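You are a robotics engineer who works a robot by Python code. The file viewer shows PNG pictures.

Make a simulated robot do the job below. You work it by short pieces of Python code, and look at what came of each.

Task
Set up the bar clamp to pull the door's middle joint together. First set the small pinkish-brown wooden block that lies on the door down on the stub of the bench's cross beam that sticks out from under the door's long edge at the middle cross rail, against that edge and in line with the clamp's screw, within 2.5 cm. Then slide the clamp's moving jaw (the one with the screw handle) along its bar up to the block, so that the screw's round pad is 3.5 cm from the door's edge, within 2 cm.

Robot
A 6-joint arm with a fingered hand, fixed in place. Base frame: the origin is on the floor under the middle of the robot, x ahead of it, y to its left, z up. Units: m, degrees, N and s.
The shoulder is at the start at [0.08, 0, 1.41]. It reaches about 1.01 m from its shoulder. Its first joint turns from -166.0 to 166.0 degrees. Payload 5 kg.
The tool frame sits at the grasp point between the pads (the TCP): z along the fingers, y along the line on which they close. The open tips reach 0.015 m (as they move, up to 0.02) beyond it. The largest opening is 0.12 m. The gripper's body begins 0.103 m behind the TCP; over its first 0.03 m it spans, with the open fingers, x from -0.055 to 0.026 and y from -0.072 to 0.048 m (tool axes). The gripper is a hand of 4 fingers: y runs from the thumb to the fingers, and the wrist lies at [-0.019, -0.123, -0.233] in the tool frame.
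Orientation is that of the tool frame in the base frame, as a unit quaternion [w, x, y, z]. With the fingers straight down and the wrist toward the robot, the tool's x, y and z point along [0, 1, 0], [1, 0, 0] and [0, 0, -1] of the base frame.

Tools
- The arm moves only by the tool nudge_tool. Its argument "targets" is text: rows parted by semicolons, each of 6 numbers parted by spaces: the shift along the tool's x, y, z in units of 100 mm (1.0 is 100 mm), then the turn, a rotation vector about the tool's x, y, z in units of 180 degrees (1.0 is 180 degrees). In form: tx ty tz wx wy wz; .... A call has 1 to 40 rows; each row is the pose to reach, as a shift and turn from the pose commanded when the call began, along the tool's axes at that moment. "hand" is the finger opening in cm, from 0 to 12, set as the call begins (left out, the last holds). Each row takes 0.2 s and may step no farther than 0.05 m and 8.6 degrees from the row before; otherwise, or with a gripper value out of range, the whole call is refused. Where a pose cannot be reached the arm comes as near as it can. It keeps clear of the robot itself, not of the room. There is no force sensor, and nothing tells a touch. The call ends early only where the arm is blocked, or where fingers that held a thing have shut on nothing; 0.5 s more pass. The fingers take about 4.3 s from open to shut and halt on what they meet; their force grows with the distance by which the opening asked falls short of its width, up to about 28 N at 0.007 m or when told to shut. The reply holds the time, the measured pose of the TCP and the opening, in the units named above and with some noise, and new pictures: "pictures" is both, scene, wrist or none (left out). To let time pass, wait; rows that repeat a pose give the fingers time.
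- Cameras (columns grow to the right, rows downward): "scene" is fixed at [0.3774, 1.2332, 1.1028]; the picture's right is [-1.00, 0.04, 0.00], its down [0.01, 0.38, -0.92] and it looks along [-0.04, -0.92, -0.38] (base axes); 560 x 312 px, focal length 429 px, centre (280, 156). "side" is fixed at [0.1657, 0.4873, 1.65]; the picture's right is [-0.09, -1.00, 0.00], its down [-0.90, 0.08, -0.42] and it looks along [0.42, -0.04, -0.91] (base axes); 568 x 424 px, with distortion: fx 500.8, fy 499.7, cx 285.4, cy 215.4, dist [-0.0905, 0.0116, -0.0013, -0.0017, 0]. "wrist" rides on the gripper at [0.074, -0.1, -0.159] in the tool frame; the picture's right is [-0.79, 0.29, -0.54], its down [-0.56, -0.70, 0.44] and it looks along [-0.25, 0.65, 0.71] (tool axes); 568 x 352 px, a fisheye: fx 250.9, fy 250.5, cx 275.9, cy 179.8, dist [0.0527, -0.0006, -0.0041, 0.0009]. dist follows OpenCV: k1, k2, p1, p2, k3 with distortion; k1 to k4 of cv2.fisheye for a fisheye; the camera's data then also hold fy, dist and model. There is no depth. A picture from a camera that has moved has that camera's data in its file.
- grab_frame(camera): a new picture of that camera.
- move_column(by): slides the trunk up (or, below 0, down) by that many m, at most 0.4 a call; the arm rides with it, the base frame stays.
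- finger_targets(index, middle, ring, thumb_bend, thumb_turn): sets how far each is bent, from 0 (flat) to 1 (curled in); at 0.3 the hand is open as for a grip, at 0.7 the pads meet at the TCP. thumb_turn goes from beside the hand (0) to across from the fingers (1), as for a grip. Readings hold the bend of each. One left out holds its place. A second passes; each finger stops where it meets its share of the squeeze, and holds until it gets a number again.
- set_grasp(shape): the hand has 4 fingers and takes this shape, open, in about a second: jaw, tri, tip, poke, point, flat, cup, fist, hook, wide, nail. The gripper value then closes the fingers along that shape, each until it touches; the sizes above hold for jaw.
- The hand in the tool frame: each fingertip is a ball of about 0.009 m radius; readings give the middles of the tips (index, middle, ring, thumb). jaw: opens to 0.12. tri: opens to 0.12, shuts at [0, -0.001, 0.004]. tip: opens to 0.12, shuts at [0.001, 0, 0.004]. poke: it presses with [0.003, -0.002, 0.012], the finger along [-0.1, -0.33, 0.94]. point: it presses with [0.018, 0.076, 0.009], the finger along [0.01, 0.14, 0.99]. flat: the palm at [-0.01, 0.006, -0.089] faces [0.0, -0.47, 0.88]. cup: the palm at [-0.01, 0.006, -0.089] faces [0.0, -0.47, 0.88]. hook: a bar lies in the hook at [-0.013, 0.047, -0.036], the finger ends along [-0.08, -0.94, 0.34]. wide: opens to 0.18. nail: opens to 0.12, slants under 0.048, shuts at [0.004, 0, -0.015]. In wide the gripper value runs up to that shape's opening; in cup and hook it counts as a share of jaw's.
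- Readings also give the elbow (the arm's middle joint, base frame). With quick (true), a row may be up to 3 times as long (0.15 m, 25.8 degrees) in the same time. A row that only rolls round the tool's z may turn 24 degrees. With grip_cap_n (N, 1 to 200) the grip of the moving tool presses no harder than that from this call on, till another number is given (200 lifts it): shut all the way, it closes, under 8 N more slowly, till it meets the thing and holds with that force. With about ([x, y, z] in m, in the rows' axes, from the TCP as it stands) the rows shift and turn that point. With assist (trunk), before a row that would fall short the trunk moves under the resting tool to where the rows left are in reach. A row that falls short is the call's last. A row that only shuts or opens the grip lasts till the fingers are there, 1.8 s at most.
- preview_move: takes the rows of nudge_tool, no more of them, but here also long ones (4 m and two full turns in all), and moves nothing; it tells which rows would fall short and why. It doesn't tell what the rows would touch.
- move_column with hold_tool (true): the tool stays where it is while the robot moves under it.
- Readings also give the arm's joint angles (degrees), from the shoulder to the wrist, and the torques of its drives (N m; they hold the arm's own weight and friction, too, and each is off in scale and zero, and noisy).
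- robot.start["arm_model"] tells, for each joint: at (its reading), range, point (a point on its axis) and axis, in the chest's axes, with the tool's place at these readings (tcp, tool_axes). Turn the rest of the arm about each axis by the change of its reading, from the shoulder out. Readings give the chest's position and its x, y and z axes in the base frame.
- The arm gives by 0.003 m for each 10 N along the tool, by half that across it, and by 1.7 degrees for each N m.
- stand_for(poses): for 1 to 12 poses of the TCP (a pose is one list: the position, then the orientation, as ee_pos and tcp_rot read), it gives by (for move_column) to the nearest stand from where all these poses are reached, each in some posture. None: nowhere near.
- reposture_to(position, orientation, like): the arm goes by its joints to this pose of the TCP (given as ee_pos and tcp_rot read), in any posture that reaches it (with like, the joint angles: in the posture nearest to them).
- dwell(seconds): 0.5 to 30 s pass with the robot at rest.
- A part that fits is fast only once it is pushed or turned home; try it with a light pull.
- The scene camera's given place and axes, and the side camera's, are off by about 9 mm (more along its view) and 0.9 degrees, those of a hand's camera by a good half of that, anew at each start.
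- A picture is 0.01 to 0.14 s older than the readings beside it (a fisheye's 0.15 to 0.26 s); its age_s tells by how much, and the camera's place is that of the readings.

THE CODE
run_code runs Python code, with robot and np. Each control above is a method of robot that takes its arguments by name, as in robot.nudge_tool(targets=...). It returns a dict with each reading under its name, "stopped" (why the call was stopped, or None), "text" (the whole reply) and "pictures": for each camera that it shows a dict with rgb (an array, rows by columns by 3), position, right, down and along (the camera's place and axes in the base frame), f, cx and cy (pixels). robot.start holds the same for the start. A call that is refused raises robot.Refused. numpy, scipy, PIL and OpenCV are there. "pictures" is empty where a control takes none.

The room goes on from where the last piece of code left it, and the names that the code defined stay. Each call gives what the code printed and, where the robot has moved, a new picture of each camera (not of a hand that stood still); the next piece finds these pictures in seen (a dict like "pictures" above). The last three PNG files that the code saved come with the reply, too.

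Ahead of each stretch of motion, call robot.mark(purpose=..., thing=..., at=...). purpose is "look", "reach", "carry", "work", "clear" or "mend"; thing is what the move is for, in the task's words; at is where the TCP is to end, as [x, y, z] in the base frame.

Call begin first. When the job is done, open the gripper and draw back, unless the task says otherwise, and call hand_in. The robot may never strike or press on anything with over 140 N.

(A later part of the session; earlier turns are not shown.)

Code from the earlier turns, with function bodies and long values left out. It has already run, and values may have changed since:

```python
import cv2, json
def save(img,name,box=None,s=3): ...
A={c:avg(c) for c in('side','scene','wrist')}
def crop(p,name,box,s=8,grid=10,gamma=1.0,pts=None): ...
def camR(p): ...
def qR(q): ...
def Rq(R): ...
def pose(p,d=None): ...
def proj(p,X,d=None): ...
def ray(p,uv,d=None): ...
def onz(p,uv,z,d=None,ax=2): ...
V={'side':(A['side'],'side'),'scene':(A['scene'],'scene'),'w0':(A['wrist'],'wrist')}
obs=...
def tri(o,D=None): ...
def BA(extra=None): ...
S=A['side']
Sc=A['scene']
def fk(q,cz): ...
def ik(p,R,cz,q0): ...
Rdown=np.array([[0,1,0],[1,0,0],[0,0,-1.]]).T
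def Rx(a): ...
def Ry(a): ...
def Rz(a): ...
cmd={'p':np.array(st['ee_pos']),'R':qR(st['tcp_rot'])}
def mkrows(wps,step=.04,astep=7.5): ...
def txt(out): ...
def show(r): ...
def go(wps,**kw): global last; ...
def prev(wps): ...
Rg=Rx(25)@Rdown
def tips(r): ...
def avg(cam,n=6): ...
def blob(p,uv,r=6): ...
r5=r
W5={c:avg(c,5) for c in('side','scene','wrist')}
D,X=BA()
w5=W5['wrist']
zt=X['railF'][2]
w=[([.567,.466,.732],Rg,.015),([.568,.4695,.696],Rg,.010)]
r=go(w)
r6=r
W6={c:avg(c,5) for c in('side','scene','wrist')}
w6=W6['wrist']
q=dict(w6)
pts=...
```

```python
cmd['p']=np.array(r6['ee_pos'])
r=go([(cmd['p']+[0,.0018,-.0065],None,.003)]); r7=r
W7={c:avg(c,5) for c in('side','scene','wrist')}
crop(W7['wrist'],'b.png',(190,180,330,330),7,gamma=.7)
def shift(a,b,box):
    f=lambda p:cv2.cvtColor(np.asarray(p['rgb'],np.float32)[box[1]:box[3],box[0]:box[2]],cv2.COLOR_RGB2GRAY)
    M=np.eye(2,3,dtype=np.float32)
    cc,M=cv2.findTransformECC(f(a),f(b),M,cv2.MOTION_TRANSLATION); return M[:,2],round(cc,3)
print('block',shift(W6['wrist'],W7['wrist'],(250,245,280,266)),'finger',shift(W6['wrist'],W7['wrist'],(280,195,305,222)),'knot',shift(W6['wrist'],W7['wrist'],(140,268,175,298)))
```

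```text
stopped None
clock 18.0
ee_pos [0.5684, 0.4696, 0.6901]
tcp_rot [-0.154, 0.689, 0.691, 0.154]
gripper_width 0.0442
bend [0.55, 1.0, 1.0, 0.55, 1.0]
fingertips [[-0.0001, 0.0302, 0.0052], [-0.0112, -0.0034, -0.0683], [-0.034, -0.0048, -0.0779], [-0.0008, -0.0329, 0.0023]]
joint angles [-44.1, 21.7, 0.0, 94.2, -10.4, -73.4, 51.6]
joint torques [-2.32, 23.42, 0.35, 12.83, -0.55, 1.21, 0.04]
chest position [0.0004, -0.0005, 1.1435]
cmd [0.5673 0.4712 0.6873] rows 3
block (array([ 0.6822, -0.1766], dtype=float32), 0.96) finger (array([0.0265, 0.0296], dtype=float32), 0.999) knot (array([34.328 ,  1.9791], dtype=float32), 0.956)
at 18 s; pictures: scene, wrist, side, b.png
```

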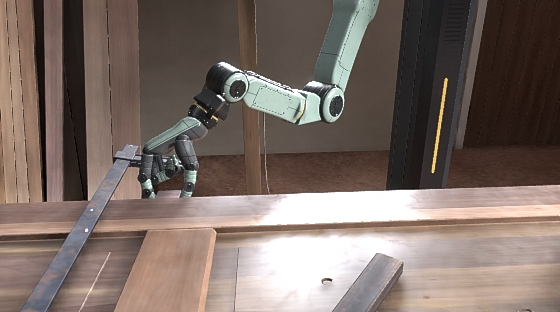

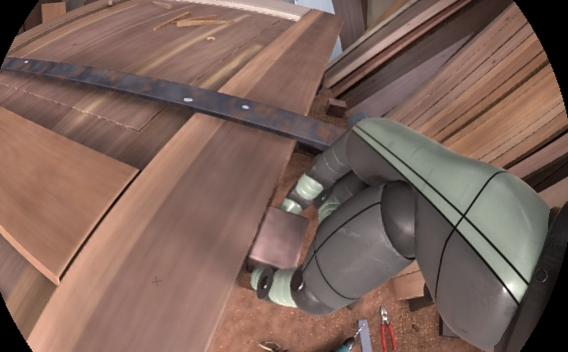

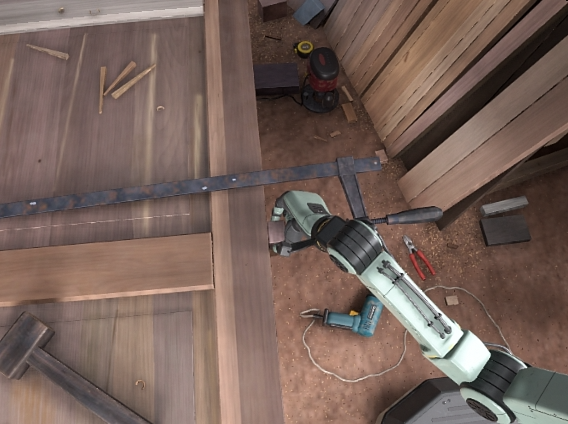

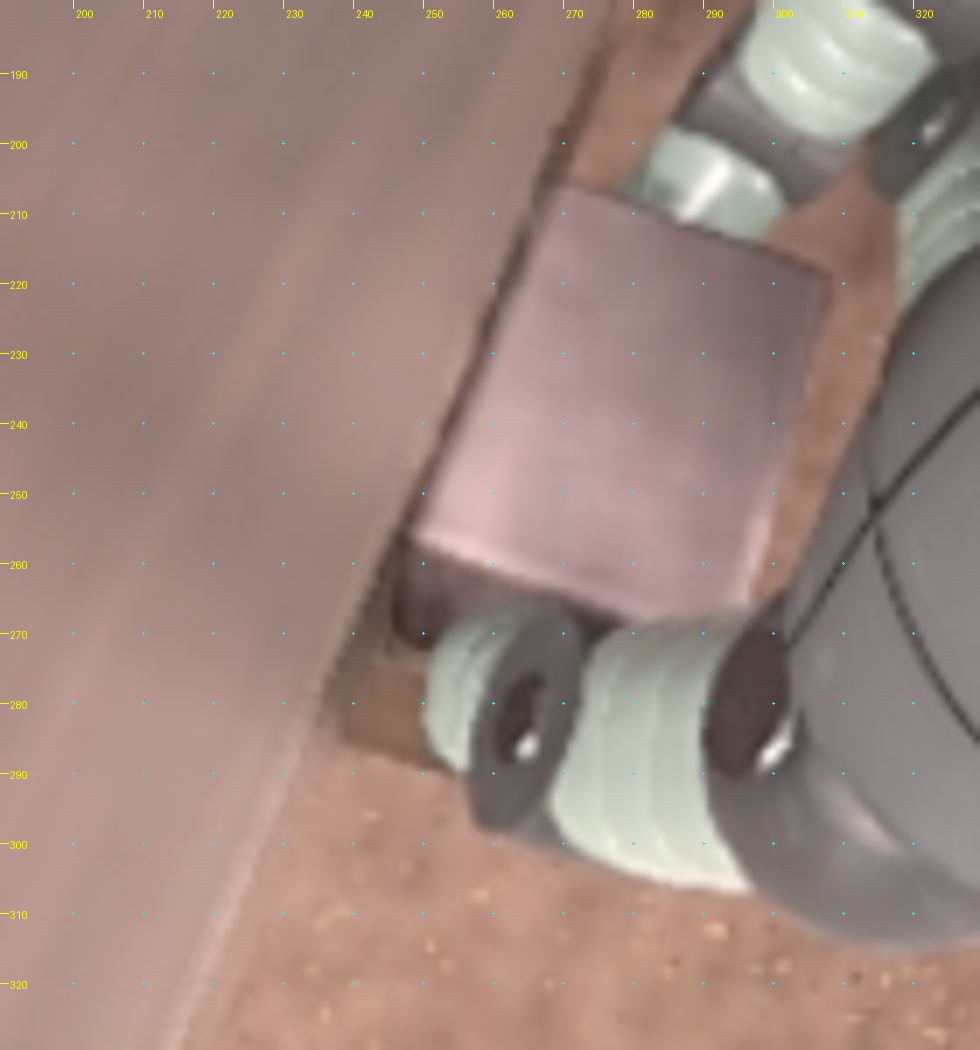

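```python
r=go([(cmd['p']+[0,.0005,-.002],None,.002)]); r8=r
W8={c:avg(c,5) for c in('side','scene','wrist')}
print([W['wrist']['position'] for W in(W6,W7,W8)])
for W in(W6,W7,W8): print(blob(W['wrist'],(188,101),8),blob(W['wrist'],(245,108),8))
print('block',shift(W7['wrist'],W8['wrist'],(250,245,280,266)),'finger',shift(W7['wrist'],W8['wrist'],(280,195,305,222)))
crop(W8['wrist'],'b.png',(190,180,330,330),7,gamma=.7)
```

```text
stopped None
clock 18.7
ee_pos [0.5685, 0.4699, 0.6898]
tcp_rot [-0.154, 0.689, 0.691, 0.154]
gripper_width 0.0445
bend [0.55, 1.0, 1.0, 0.55, 1.0]
fingertips [[-0.0001, 0.0302, 0.0052], [-0.0112, -0.0034, -0.0683], [-0.034, -0.0048, -0.0779], [-0.0008, -0.0329, 0.0023]]
joint angles [-44.1, 21.7, 0.0, 94.0, -10.5, -73.2, 51.7]
joint torques [-2.47, 21.16, 0.31, 10.64, -0.27, 1.01, -0.04]
chest position [-0.0004, -0.0003, 1.1423]
cmd [0.5673 0.4717 0.6853] rows 2
[array([0.468 , 0.4696, 0.871 ]), array([0.4675, 0.4705, 0.8659]), array([0.4676, 0.4707, 0.8655])]
(np.float64(187.10355377735937), np.float64(103.34408096022594)) (np.float64(243.56991385023196), np.float64(110.49668654738237))
(np.float64(187.4722386296515), np.float64(99.30360307147076)) (np.float64(245.09034267912773), np.float64(106.68414676358601))
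(np.float64(187.46509090909092), np.float64(99.18872727272728)) (np.float64(244.83522104493971), np.float64(106.42162952137377))
block (array([-0.1325, -0.2538], dtype=float32), 0.965) finger (array([ 0.016 , -0.0429], dtype=float32), 0.998)
at 19 s; pictures: scene, wrist, side, b.png
```

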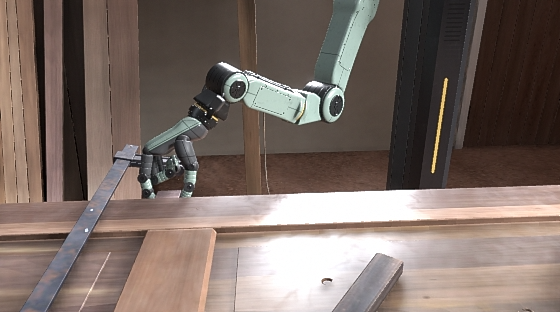

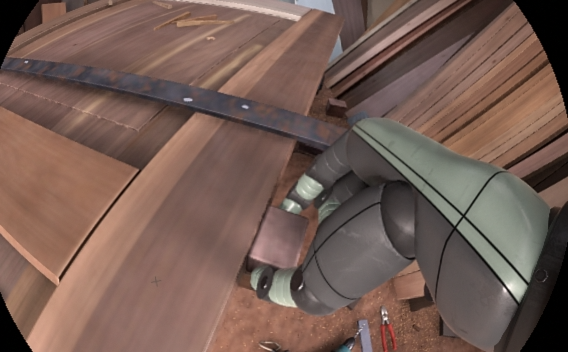

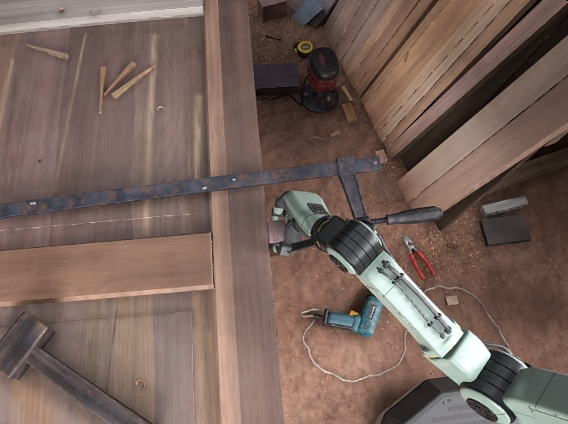

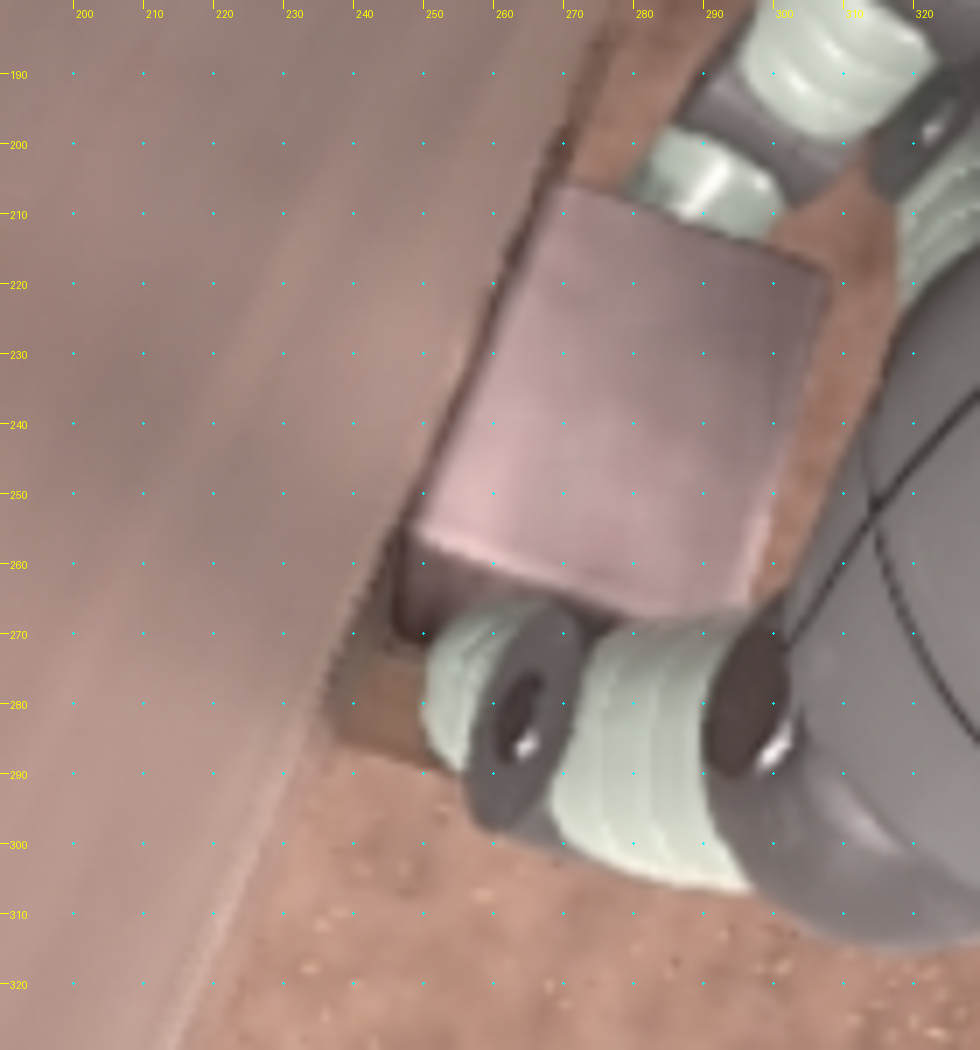

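```python
cmd['p']=np.array([.568,.4718,.6875])
robot.mark(purpose='clear',thing='small pinkish-brown wooden block',at=[.568,.45,.745])
r=go([(cmd['p']+[0,-.0015,.002],None)]*4,hand=6.5)
r=go([([.568,.463,.712],None,.012),([.568,.45,.745],None,.02)]); r9=r
W9={c:avg(c,4) for c in('side','scene','wrist')}
crop(W9['wrist'],'b.png',(190,200,330,330),7,gamma=.7)
for uv in[(138,160.3),(138,166.3),(145,160.7),(145,167)]: print('front',onz(Sc,uv,.324,D['scene'],ax=1))
for uv in[(341,185),(358.3,183.5),(345,195),(360.8,193.5),(348.7,205),(363.3,203.5)]: print('arm',onz(S,uv,.704,D['side']))
```

```text
stopped None
clock 19.9
ee_pos [0.5688, 0.4685, 0.6886]
tcp_rot [-0.153, 0.69, 0.691, 0.154]
gripper_width 0.0624
bend [0.48, 0.96, 0.98, 0.5, 1.0]
fingertips [[0.0, 0.0409, 0.0054], [-0.0112, -0.0053, -0.0596], [-0.0328, -0.0068, -0.0724], [-0.0001, -0.0431, 0.0036]]
joint angles [-44.0, 21.5, 0.0, 94.4, -10.4, -73.4, 51.6]
joint torques [-1.98, 24.41, 0.52, 14.25, -0.49, 1.39, 0.04]
chest position [0.0006, 0.0003, 1.1419]
cmd [0.568  0.4703 0.6895] rows 4
stopped None
clock 21.1
ee_pos [0.5677, 0.4502, 0.7448]
tcp_rot [-0.153, 0.69, 0.691, 0.155]
gripper_width 0.0648
bend [0.48, 0.93, 0.95, 0.48, 1.0]
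fingertips [[0.0, 0.0409, 0.0054], [-0.0112, -0.0039, -0.0559], [-0.0335, -0.008, -0.0659], [-0.0001, -0.0431, 0.0036]]
joint angles [-42.4, 22.9, 0.0, 102.3, -9.0, -82.2, 48.6]
joint torques [-1.83, 24.93, 0.25, 13.9, -0.3, 1.35, 0.0]
chest position [0.0005, 0.0001, 1.1418]
cmd [0.568 0.45  0.745] rows 4
front [0.6628 0.324  0.7082]
front [0.6649 0.324  0.693 ]
front [0.6471 0.324  0.7067]
front [0.6492 0.324  0.6908]
arm [0.6568 0.3254 0.704 ]
arm [0.6569 0.2882 0.704 ]
arm [0.6324 0.3204 0.704 ]
arm [0.6327 0.2866 0.704 ]
arm [0.6085 0.3161 0.704 ]
arm [0.6091 0.2852 0.704 ]
at 21 s; pictures: scene, wrist, side, b.png
```

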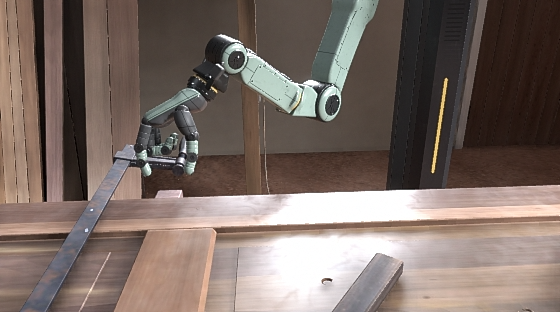

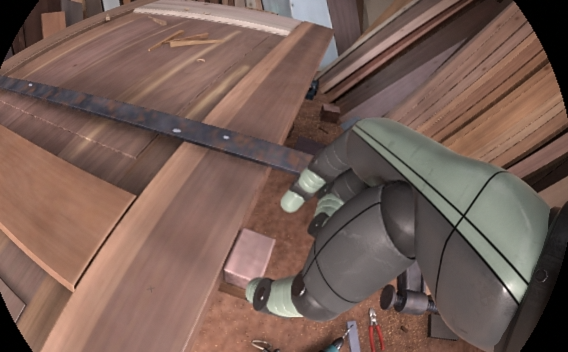

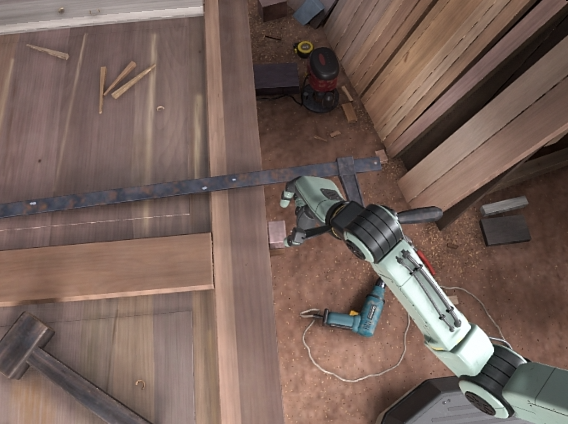

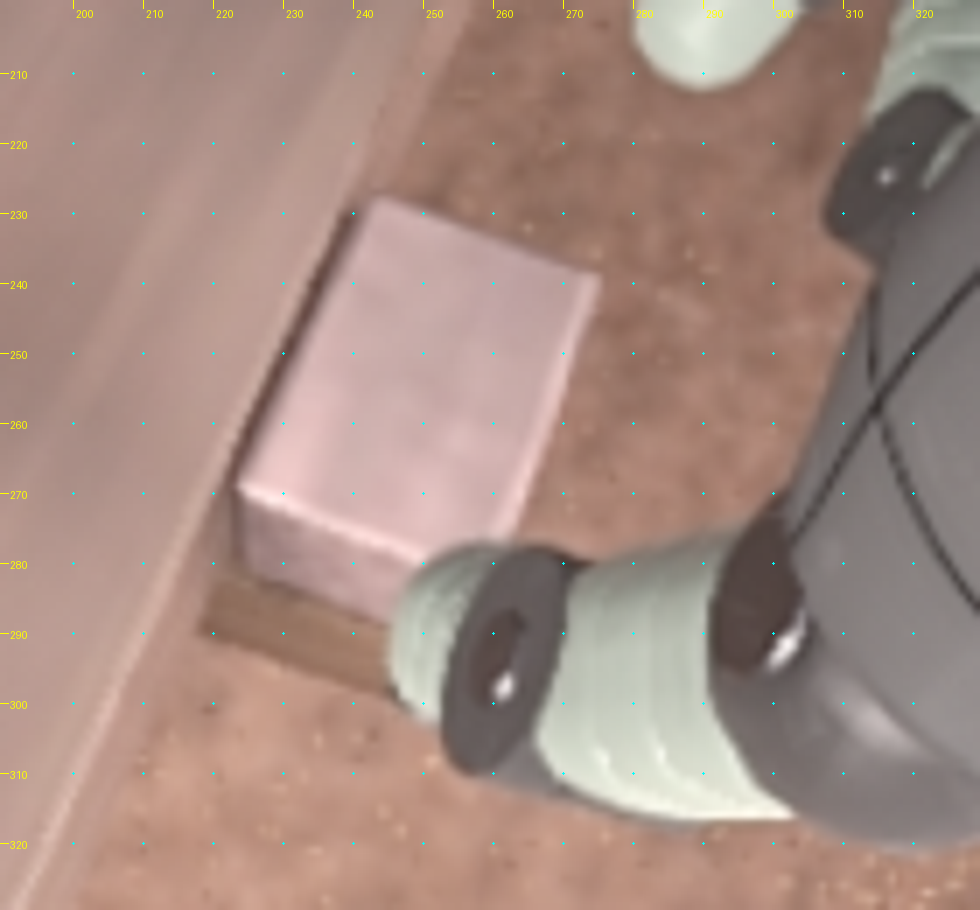

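```python
w9=W9['wrist']
print('block top',[onz(w9,uv,.695,D['wrist']) for uv in[(242.5,227),(275.3,238.7),(223.5,269)]])
Rj=Ry(-13)@Rz(97)@Rdown
pin=np.array([.654,.3065,.699]); pj=pin-Rj@np.array([0,-.001,.004]); print(pj,Rj)
robot.mark(purpose='reach',thing="clamp's moving jaw",at=pj.tolist())
w=[(pj-Rj[:,2]*.055,Rj)]
prev(w+[(pj,Rj),(pj+[-.005,.132,0],Rj)])
# lowest hand points along the way
H=np.array([[0,.041,.005],[0,-.043,.004],[-.012,.035,-.034],[-.035,.03,-.045],[-.035,0,-.045],[-.012,0,-.034]])
print([round(float(((H@R.T+p)[:,2]).min()-.01),3) for p,R in mkrows(w)])
q=r9['joint angles']
for p,R in mkrows(w)[::3]:
    q,e=ik(p,R,1.142,q); print(np.round(q),fk(q,1.142)[2][[3,4,5]].round(2).tolist())
```

```text
block top [array([0.5932, 0.4875, 0.695 ]), array([0.5937, 0.4529, 0.695 ]), array([0.5456, 0.4872, 0.695 ])]
[0.653  0.3075 0.7029] [[-0.9671 -0.1187  0.225 ]
 [-0.1219  0.9925  0.    ]
 [-0.2233 -0.0274 -0.9744]]
every row is in reach
fingertips at the last pose, as now bent (base frame): [[0.644, 0.48, 0.696], [0.647, 0.437, 0.759], [0.666, 0.435, 0.774], [0.654, 0.397, 0.699]]
[0.731, 0.73, 0.73, 0.73, 0.73, 0.73, 0.731, 0.732, 0.733, 0.735, 0.737, 0.739, 0.741, 0.74]
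[-40.  23.   0. 103.  -5. -82.  39.] [[0.23, 0.13, 0.78], [0.31, 0.2, 0.81], [0.46, 0.32, 0.95]]
[-33.  23.   0. 103.   8. -81.  12.] [[0.25, 0.11, 0.78], [0.34, 0.17, 0.82], [0.49, 0.27, 0.95]]
[-27.  26.   0. 100.  19. -85. -14.] [[0.27, 0.1, 0.79], [0.37, 0.15, 0.83], [0.53, 0.24, 0.96]]
[-23.  30.   0.  95.  28. -91. -39.] [[0.3, 0.09, 0.81], [0.4, 0.14, 0.84], [0.58, 0.21, 0.97]]
[-20.  34.   0.  90.  32. -99. -62.] [[0.33, 0.09, 0.83], [0.43, 0.13, 0.86], [0.61, 0.19, 0.99]]
at 21 s; pictures: scene, wrist, side
```

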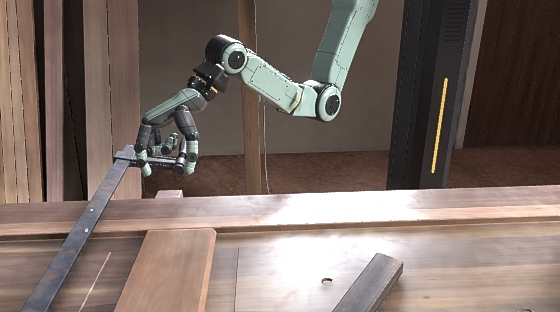

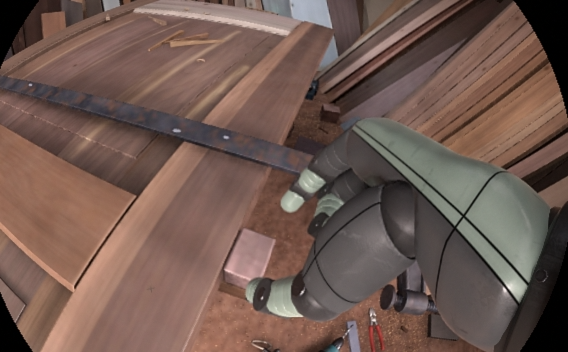

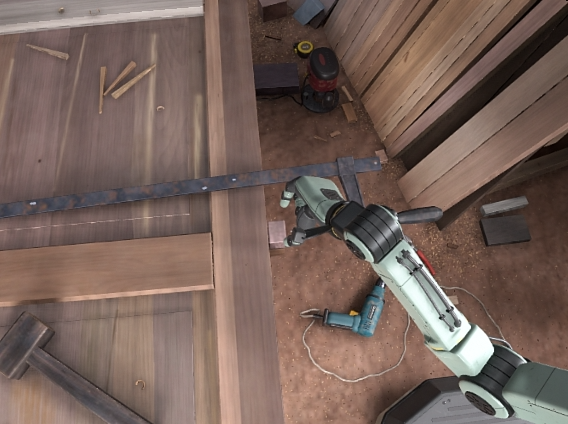

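```python
r=go(w); r10=r
W10={c:avg(c,4) for c in('side','scene','wrist')}
print(tips(r10))
armpts=np.array([[.6568,.3254,.707],[.6569,.2882,.707],[.6324,.3204,.702],[.6327,.2866,.702],X['pad']])
crop(W10['wrist'],'b.png',(130,130,340,340),5,gamma=.7,pts=proj(W10['wrist'],armpts,D['wrist']))
crop(W10['scene'],'a.png',(100,100,210,200),9,gamma=.7,pts=proj(Sc,np.r_[tips(r10)[[0,3]],[pin+Rj[:,1]*.018]],D['scene']))
```

```text
stopped None
clock 24.5
ee_pos [0.6399, 0.3069, 0.7551]
tcp_rot [0.115, -0.061, 0.991, -0.009]
gripper_width 0.0648
bend [0.48, 0.93, 0.95, 0.48, 1.0]
fingertips [[0.0, 0.0409, 0.0054], [-0.0112, -0.0039, -0.0559], [-0.0335, -0.008, -0.0659], [-0.0001, -0.0431, 0.0036]]
joint angles [-19.1, 35.6, 0.0, 88.2, 32.4, -101.2, -69.4]
joint torques [-2.16, 27.89, 0.25, 12.67, 1.33, 0.74, 0.14]
chest position [0.0005, 0.0002, 1.1419]
cmd [0.6406 0.3075 0.7565] rows 14
[[0.6363 0.3475 0.7485]
 [0.6384 0.3046 0.8122]
 [0.6581 0.3033 0.8271]
 [0.6459 0.2641 0.753 ]]
at 25 s; pictures: scene, wrist, side, b.png, a.png
```

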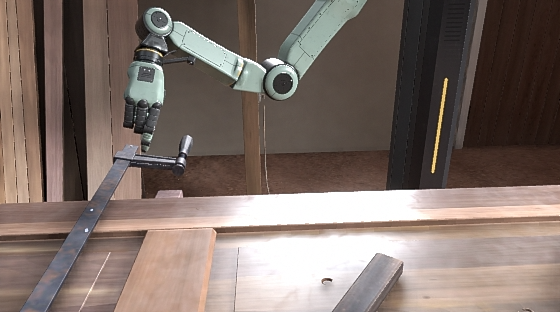

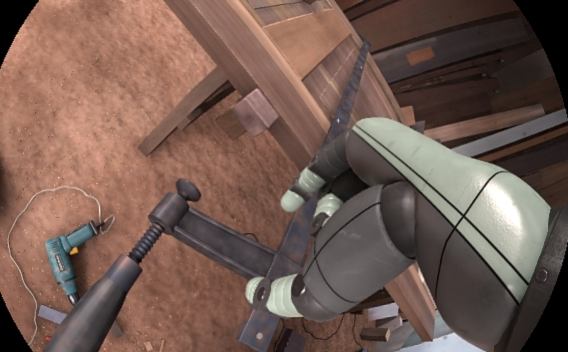

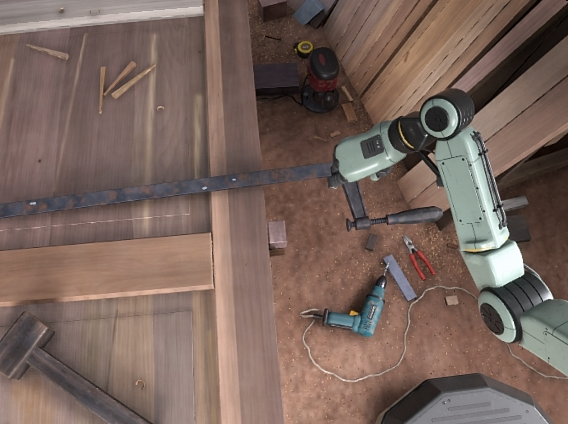

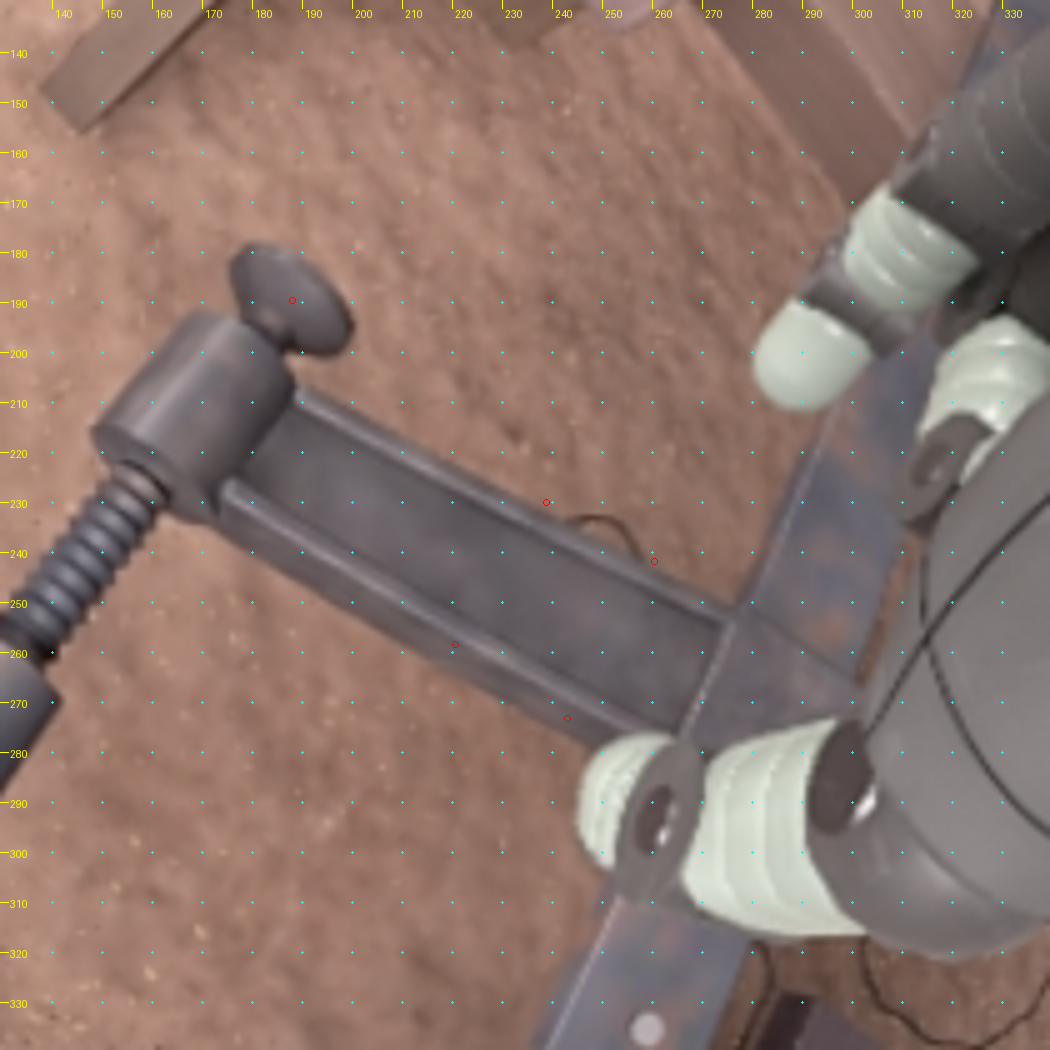

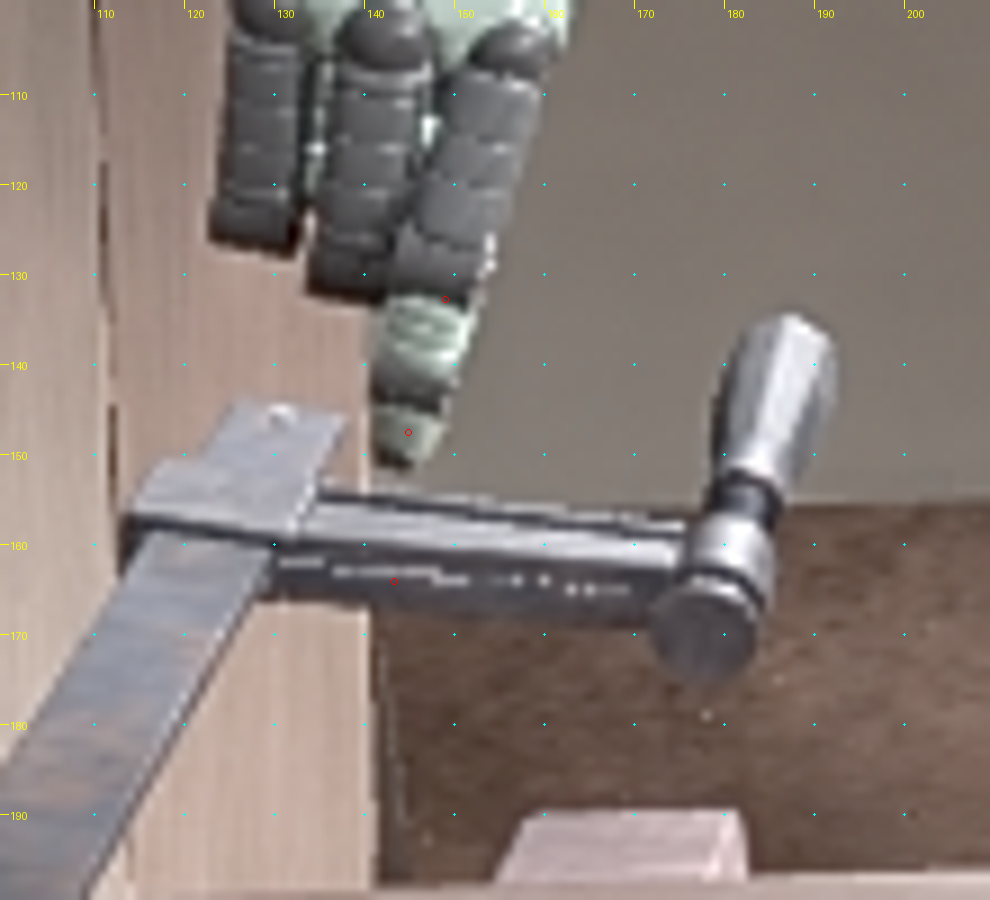

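```python
w10=W10['wrist']
V['w10']=(w10,'wrist')
obs['rivet']['w10']=(259,335.5); obs['pad']['w10']=(188.5,188.8); obs['sl-+']['w10']=(278,251)
for n in('rivet','pad','sl-+'): print(n,tri(obs[n],D),X[n])
print([onz(w10,uv,.7065,D['wrist']) for uv in[(258,242.5),(243,271)]])
pj=pj+np.array([0,-.001,0])
r=go([(pj,Rj,.012)]); r11=r
W11={c:avg(c,4) for c in('side','scene','wrist')}
print(tips(r11))
crop(W11['wrist'],'b.png',(180,150,350,340),6,gamma=.7)
crop(W11['scene'],'a.png',(100,120,210,200),9,gamma=.7,pts=proj(Sc,np.r_[tips(r11)[[0,3]],[pin+Rj[:,1]*.018]],D['scene']))
```

```text
rivet [0.6986 0.2472 0.7152] [0.699  0.2462 0.7145]
pad [0.5749 0.3238 0.6806] [0.5751 0.3234 0.6801]
sl-+ [0.6761 0.3288 0.7137] [0.6758 0.3294 0.7144]
[array([0.655 , 0.3232, 0.7065]), array([0.6561, 0.2901, 0.7065])]
stopped None
clock 26.0
ee_pos [0.6525, 0.3068, 0.7005]
tcp_rot [0.114, -0.061, 0.992, -0.009]
gripper_width 0.0648
bend [0.48, 0.93, 0.95, 0.48, 1.0]
fingertips [[0.0, 0.0409, 0.0054], [-0.0112, -0.0039, -0.0559], [-0.0335, -0.008, -0.0659], [-0.0001, -0.0431, 0.0036]]
joint angles [-18.7, 34.2, 0.0, 80.9, 32.0, -94.1, -74.3]
joint torques [-2.21, 28.02, 0.46, 13.39, 1.55, 0.75, 0.11]
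chest position [0.0006, 0.0002, 1.1419]
cmd [0.653  0.3065 0.7029] rows 5
[[0.6489 0.3474 0.6939]
 [0.6511 0.3045 0.7576]
 [0.6709 0.3032 0.7725]
 [0.6585 0.264  0.6984]]
at 26 s; pictures: scene, wrist, side, b.png, a.png
```

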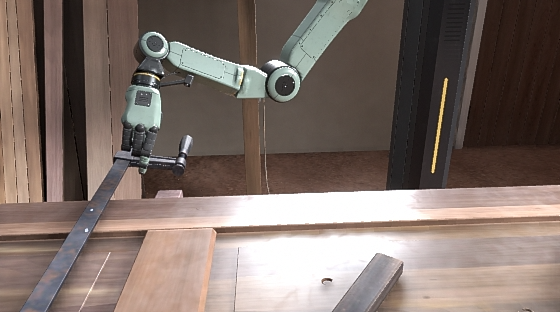

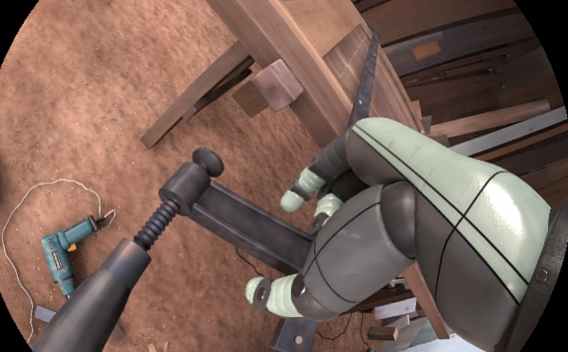

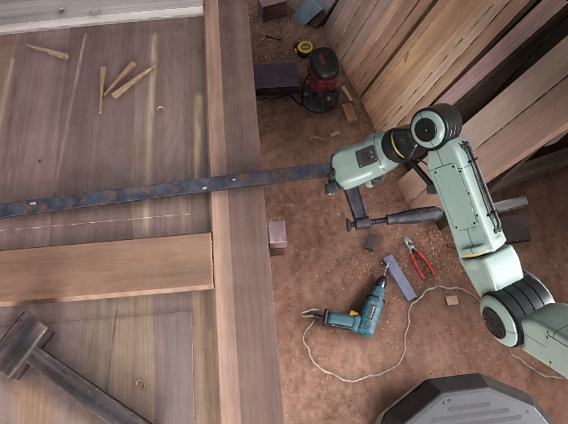

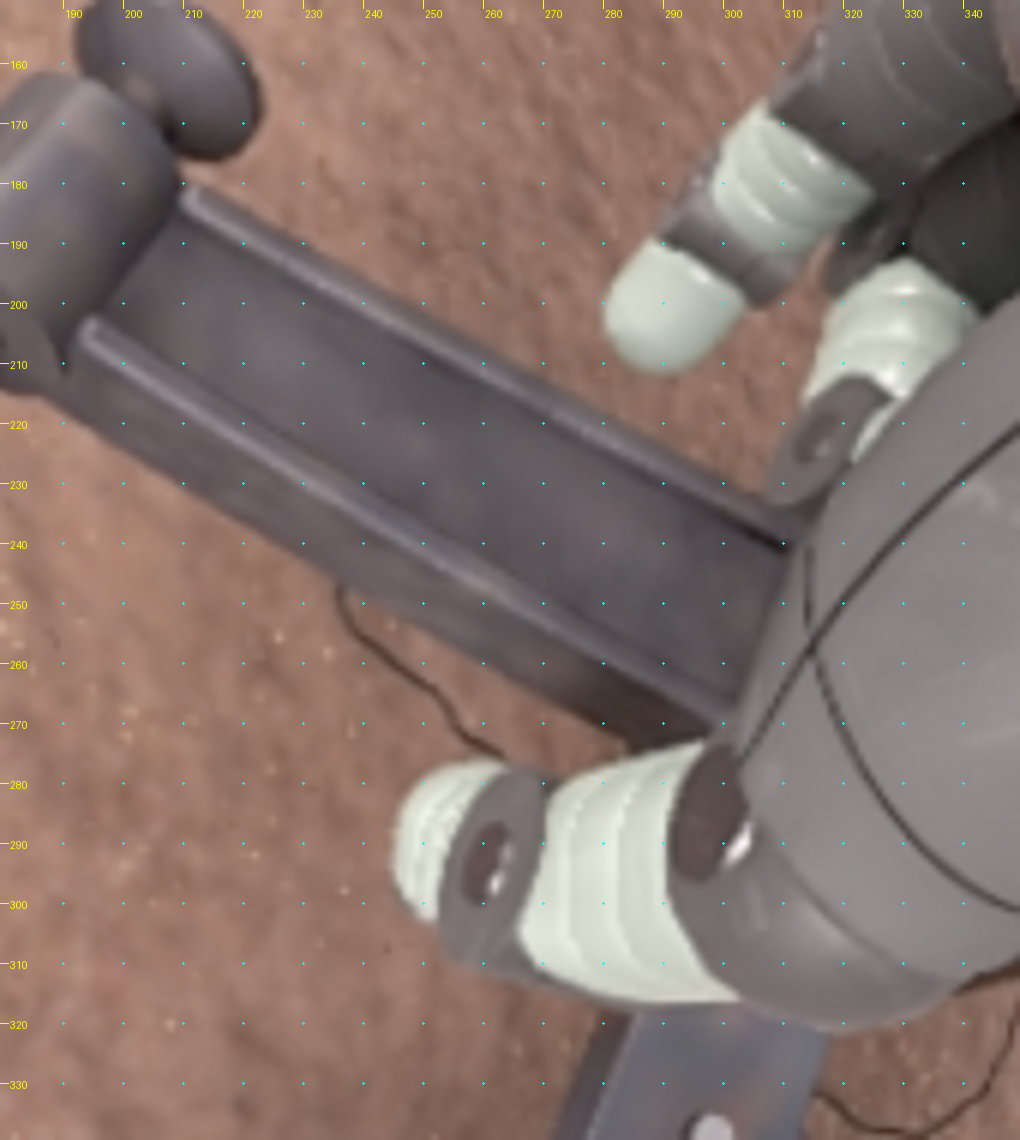

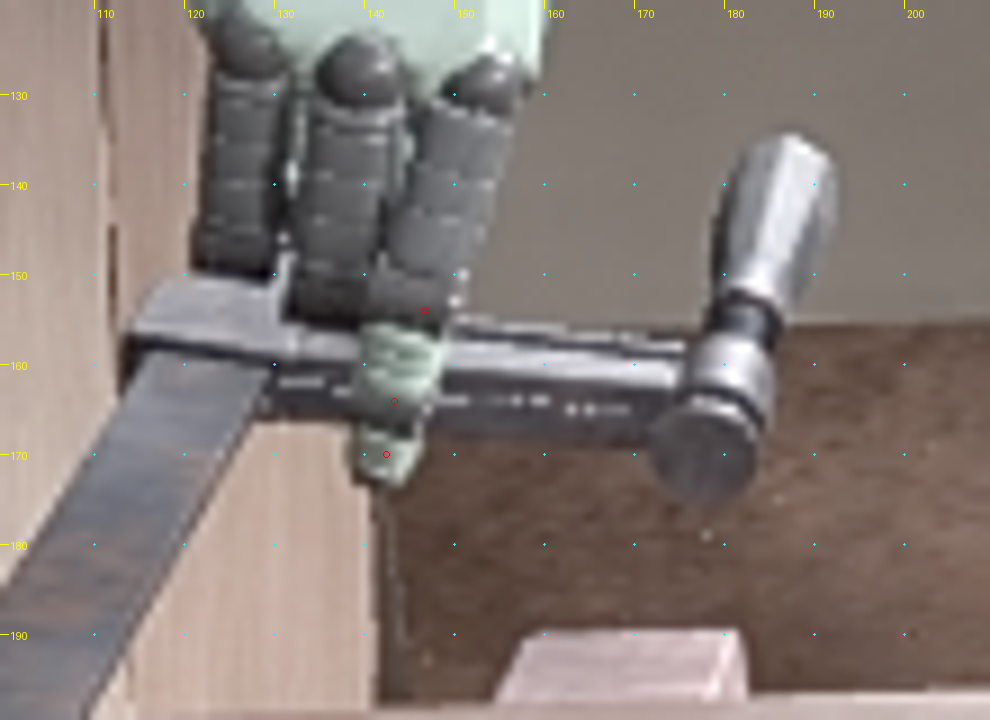

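```python
# bar direction from its edges in the first side picture
g=np.asarray(S['rgb'],float); m=g[...,2]-g[...,0]
cs=[]
for u in list(range(10,330,20))+[365]:
    v0=209.7+(163.3-209.7)*(u-5)/(373-5); vs=np.arange(int(v0)-12,int(v0)+13)
    pr=m[vs,u-2:u+3].mean(1); d=np.diff(pr); a=np.argmax(d[:12]); b=12+np.argmin(d[12:])
    cs.append(onz(S,(u,vs[0]+(a+b)/2+.5),.709,D['side']))
cs=np.array(cs); k=np.polyfit(cs[:,1],cs[:,0],1); print(k,(cs[:,0]-np.polyval(k,cs[:,1])).round(4))
print(W10['wrist']['position'],W11['wrist']['position'])
r=go([(cmd['p']+[0,0,.0015],None)],hand=0,grip_cap_n=20)
if r['gripper_width']>.038: r=go([(cmd['p'],None)],hand=0)
r12=r
W12={c:avg(c,4) for c in('side','scene','wrist')}
print(tips(r12))
crop(W12['wrist'],'b.png',(180,150,350,340),6,gamma=.7)
crop(W12['scene'],'a.png',(100,120,210,200),9,gamma=.7)
```

```text
[-0.0462  0.7113] [ 0.0001 -0.0001 -0.0004  0.0053 -0.0009  0.0013 -0.0072  0.001  -0.0003 -0.0004 -0.0005 -0.0005 -0.0006  0.0006 -0.0006  0.0043 -0.0013]
[0.5446 0.1994 0.8973] [0.5579 0.1983 0.8423]
stopped None
clock 26.7
ee_pos [0.6526, 0.3056, 0.7041]
tcp_rot [0.114, -0.061, 0.992, -0.01]
gripper_width 0.052
bend [0.53, 0.93, 0.95, 0.51, 1.0]
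fingertips [[-0.0006, 0.0337, 0.0051], [-0.0112, -0.0039, -0.0559], [-0.0335, -0.008, -0.0659], [0.0002, -0.0361, 0.0033]]
joint angles [-18.8, 34.1, 0.0, 81.3, 32.0, -94.3, -74.1]
joint torques [-2.0, 28.62, 0.47, 12.73, 1.62, 0.72, 0.1]
chest position [0.0006, 0.0002, 1.1419]
cmd [0.653  0.3065 0.7044] rows 1
stopped None
clock 27.4
ee_pos [0.6526, 0.3055, 0.7041]
tcp_rot [0.114, -0.061, 0.992, -0.01]
gripper_width 0.03
bend [0.6, 0.93, 0.95, 0.58, 1.0]
fingertips [[0.0017, 0.0225, 0.005], [-0.0112, -0.0039, -0.0559], [-0.0335, -0.008, -0.0659], [0.0, -0.028, 0.004]]
joint angles [-18.8, 34.1, 0.0, 81.3, 32.0, -94.3, -74.1]
joint torques [-2.08, 28.34, 0.34, 13.2, 1.66, 0.79, 0.14]
chest position [0.0006, 0.0002, 1.1419]
cmd [0.653  0.3065 0.7044] rows 1
[[0.6494 0.3276 0.6981]
 [0.6512 0.3033 0.7612]
 [0.671  0.3021 0.7761]
 [0.6568 0.2777 0.7011]]
at 27 s; pictures: scene, wrist, side, b.png, a.png
```

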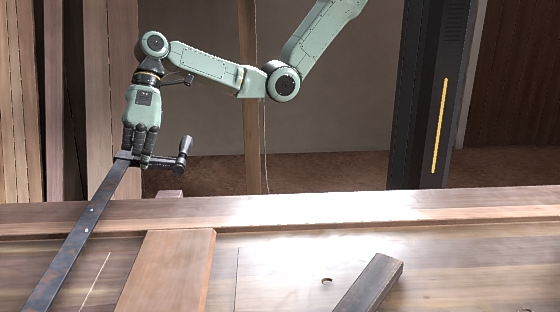

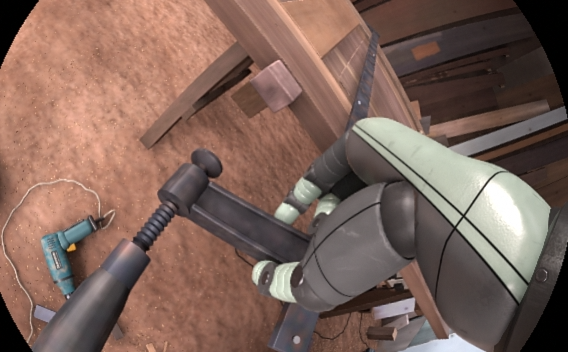

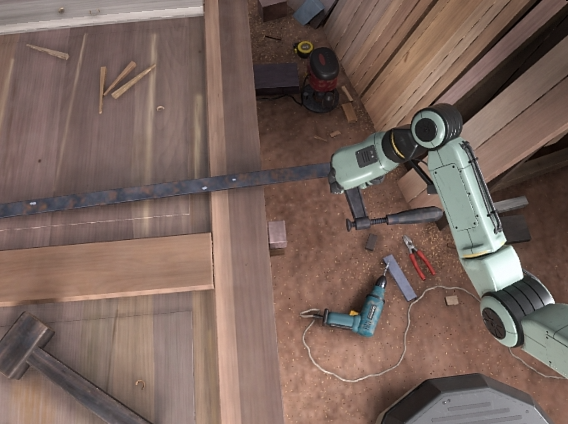

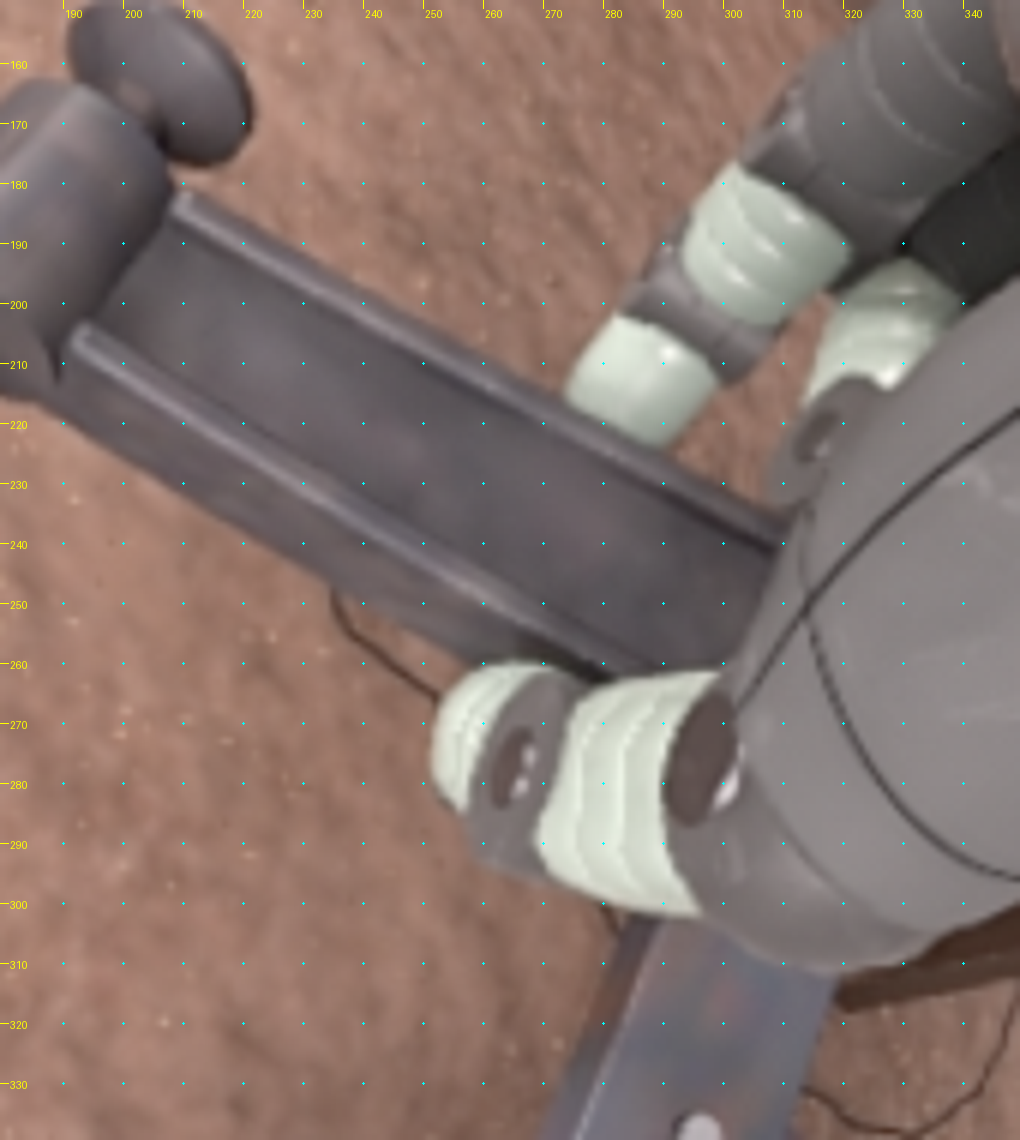

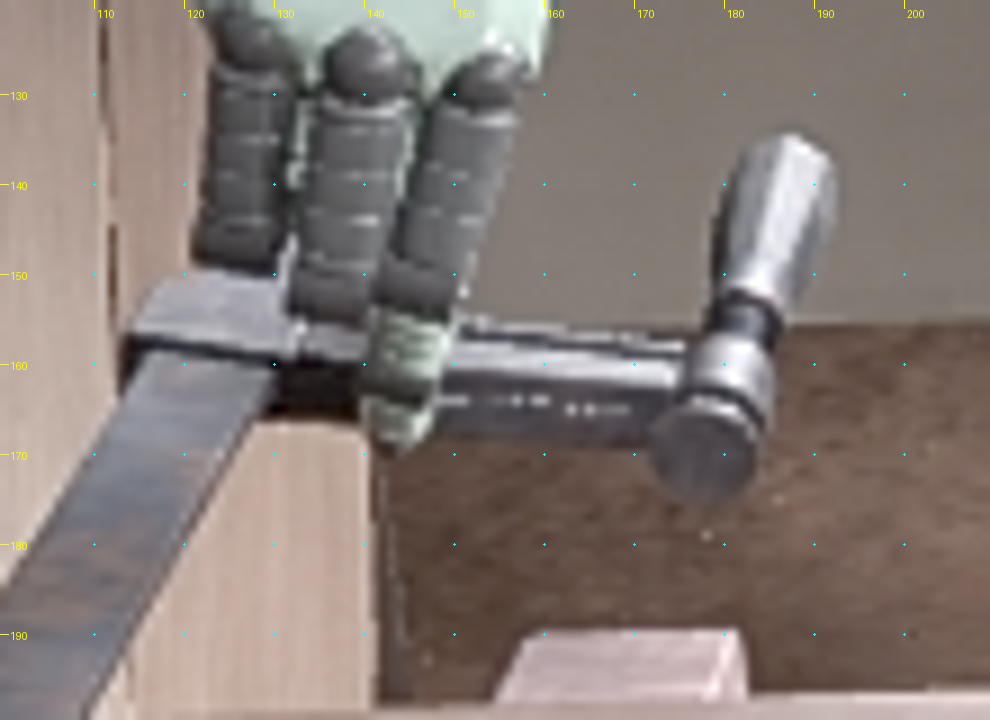

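```python
db=np.array([-.046,1,0]); db/=np.linalg.norm(db); ps=cmd['p'].copy()
robot.mark(purpose='work',thing="clamp's moving jaw",at=(ps+db*.131).tolist())
r=go([(ps+db*.006,None,.003),(ps+db*.03,None,.008)]); r13=r
W13={c:avg(c,3) for c in('side','scene','wrist')}
def barspots(W): return np.array([blob(W['side'],uv,5) for uv in[(32.5,203),(204,188),(233.6,179)]]).round(1).tolist()
print(barspots(A),barspots(W13))
print('jaw in hand',shift(W12['wrist'],W13['wrist'],(165,170,215,212)))
```

```text
stopped None
clock 28.9
ee_pos [0.6521, 0.3346, 0.7031]
tcp_rot [0.115, -0.06, 0.991, -0.011]
gripper_width 0.027
bend [0.64, 1.0, 1.0, 0.58, 1.0]
fingertips [[0.002, 0.0181, 0.0042], [-0.011, -0.0039, -0.0695], [-0.0329, -0.0063, -0.0765], [0.0013, -0.0276, 0.0036]]
joint angles [-21.5, 35.4, 0.0, 78.9, 30.6, -92.2, -72.4]
joint torques [-4.18, 30.38, 0.45, 14.09, 3.67, 1.39, 0.11]
chest position [0.0004, -0.0004, 1.1426]
cmd [0.6516 0.3365 0.7044] rows 5
[[32.9, 202.8], [204.2, 187.6], [233.7, 179.0]] [[32.8, 202.8], [204.2, 187.6], [233.7, 179.0]]
jaw in hand (array([-1.9159,  1.3329], dtype=float32), 0.978)
at 29 s; pictures: scene, wrist, side
```

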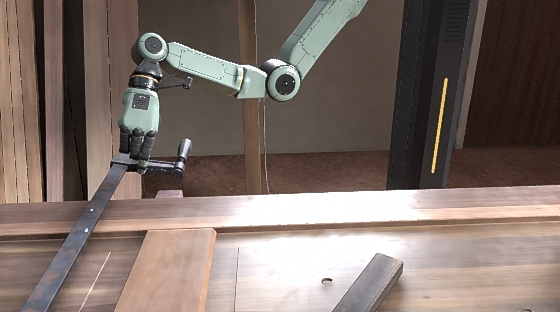

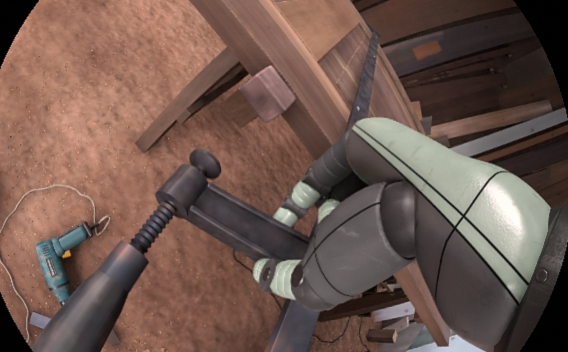

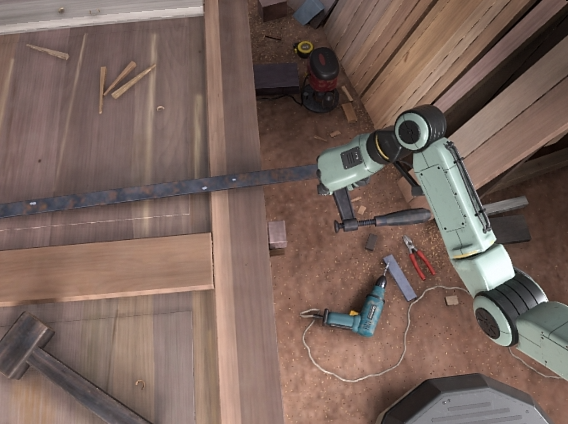

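```python
print(tips(r13))
crop(W13['wrist'],'b.png',(180,150,350,340),6,gamma=.7)
crop(W13['scene'],'a.png',(100,120,210,200),9,gamma=.7,pts=proj(Sc,tips(r13)[[0]],D['scene']))
crop(W13['side'],'c.png',(255,170,375,260),9,gamma=.8)
```

```text
[[0.649  0.3523 0.6979]
 [0.6472 0.3326 0.7734]
 [0.6671 0.333  0.7852]
 [0.6549 0.307  0.7003]]
at 29 s; pictures: b.png, a.png, c.png
```

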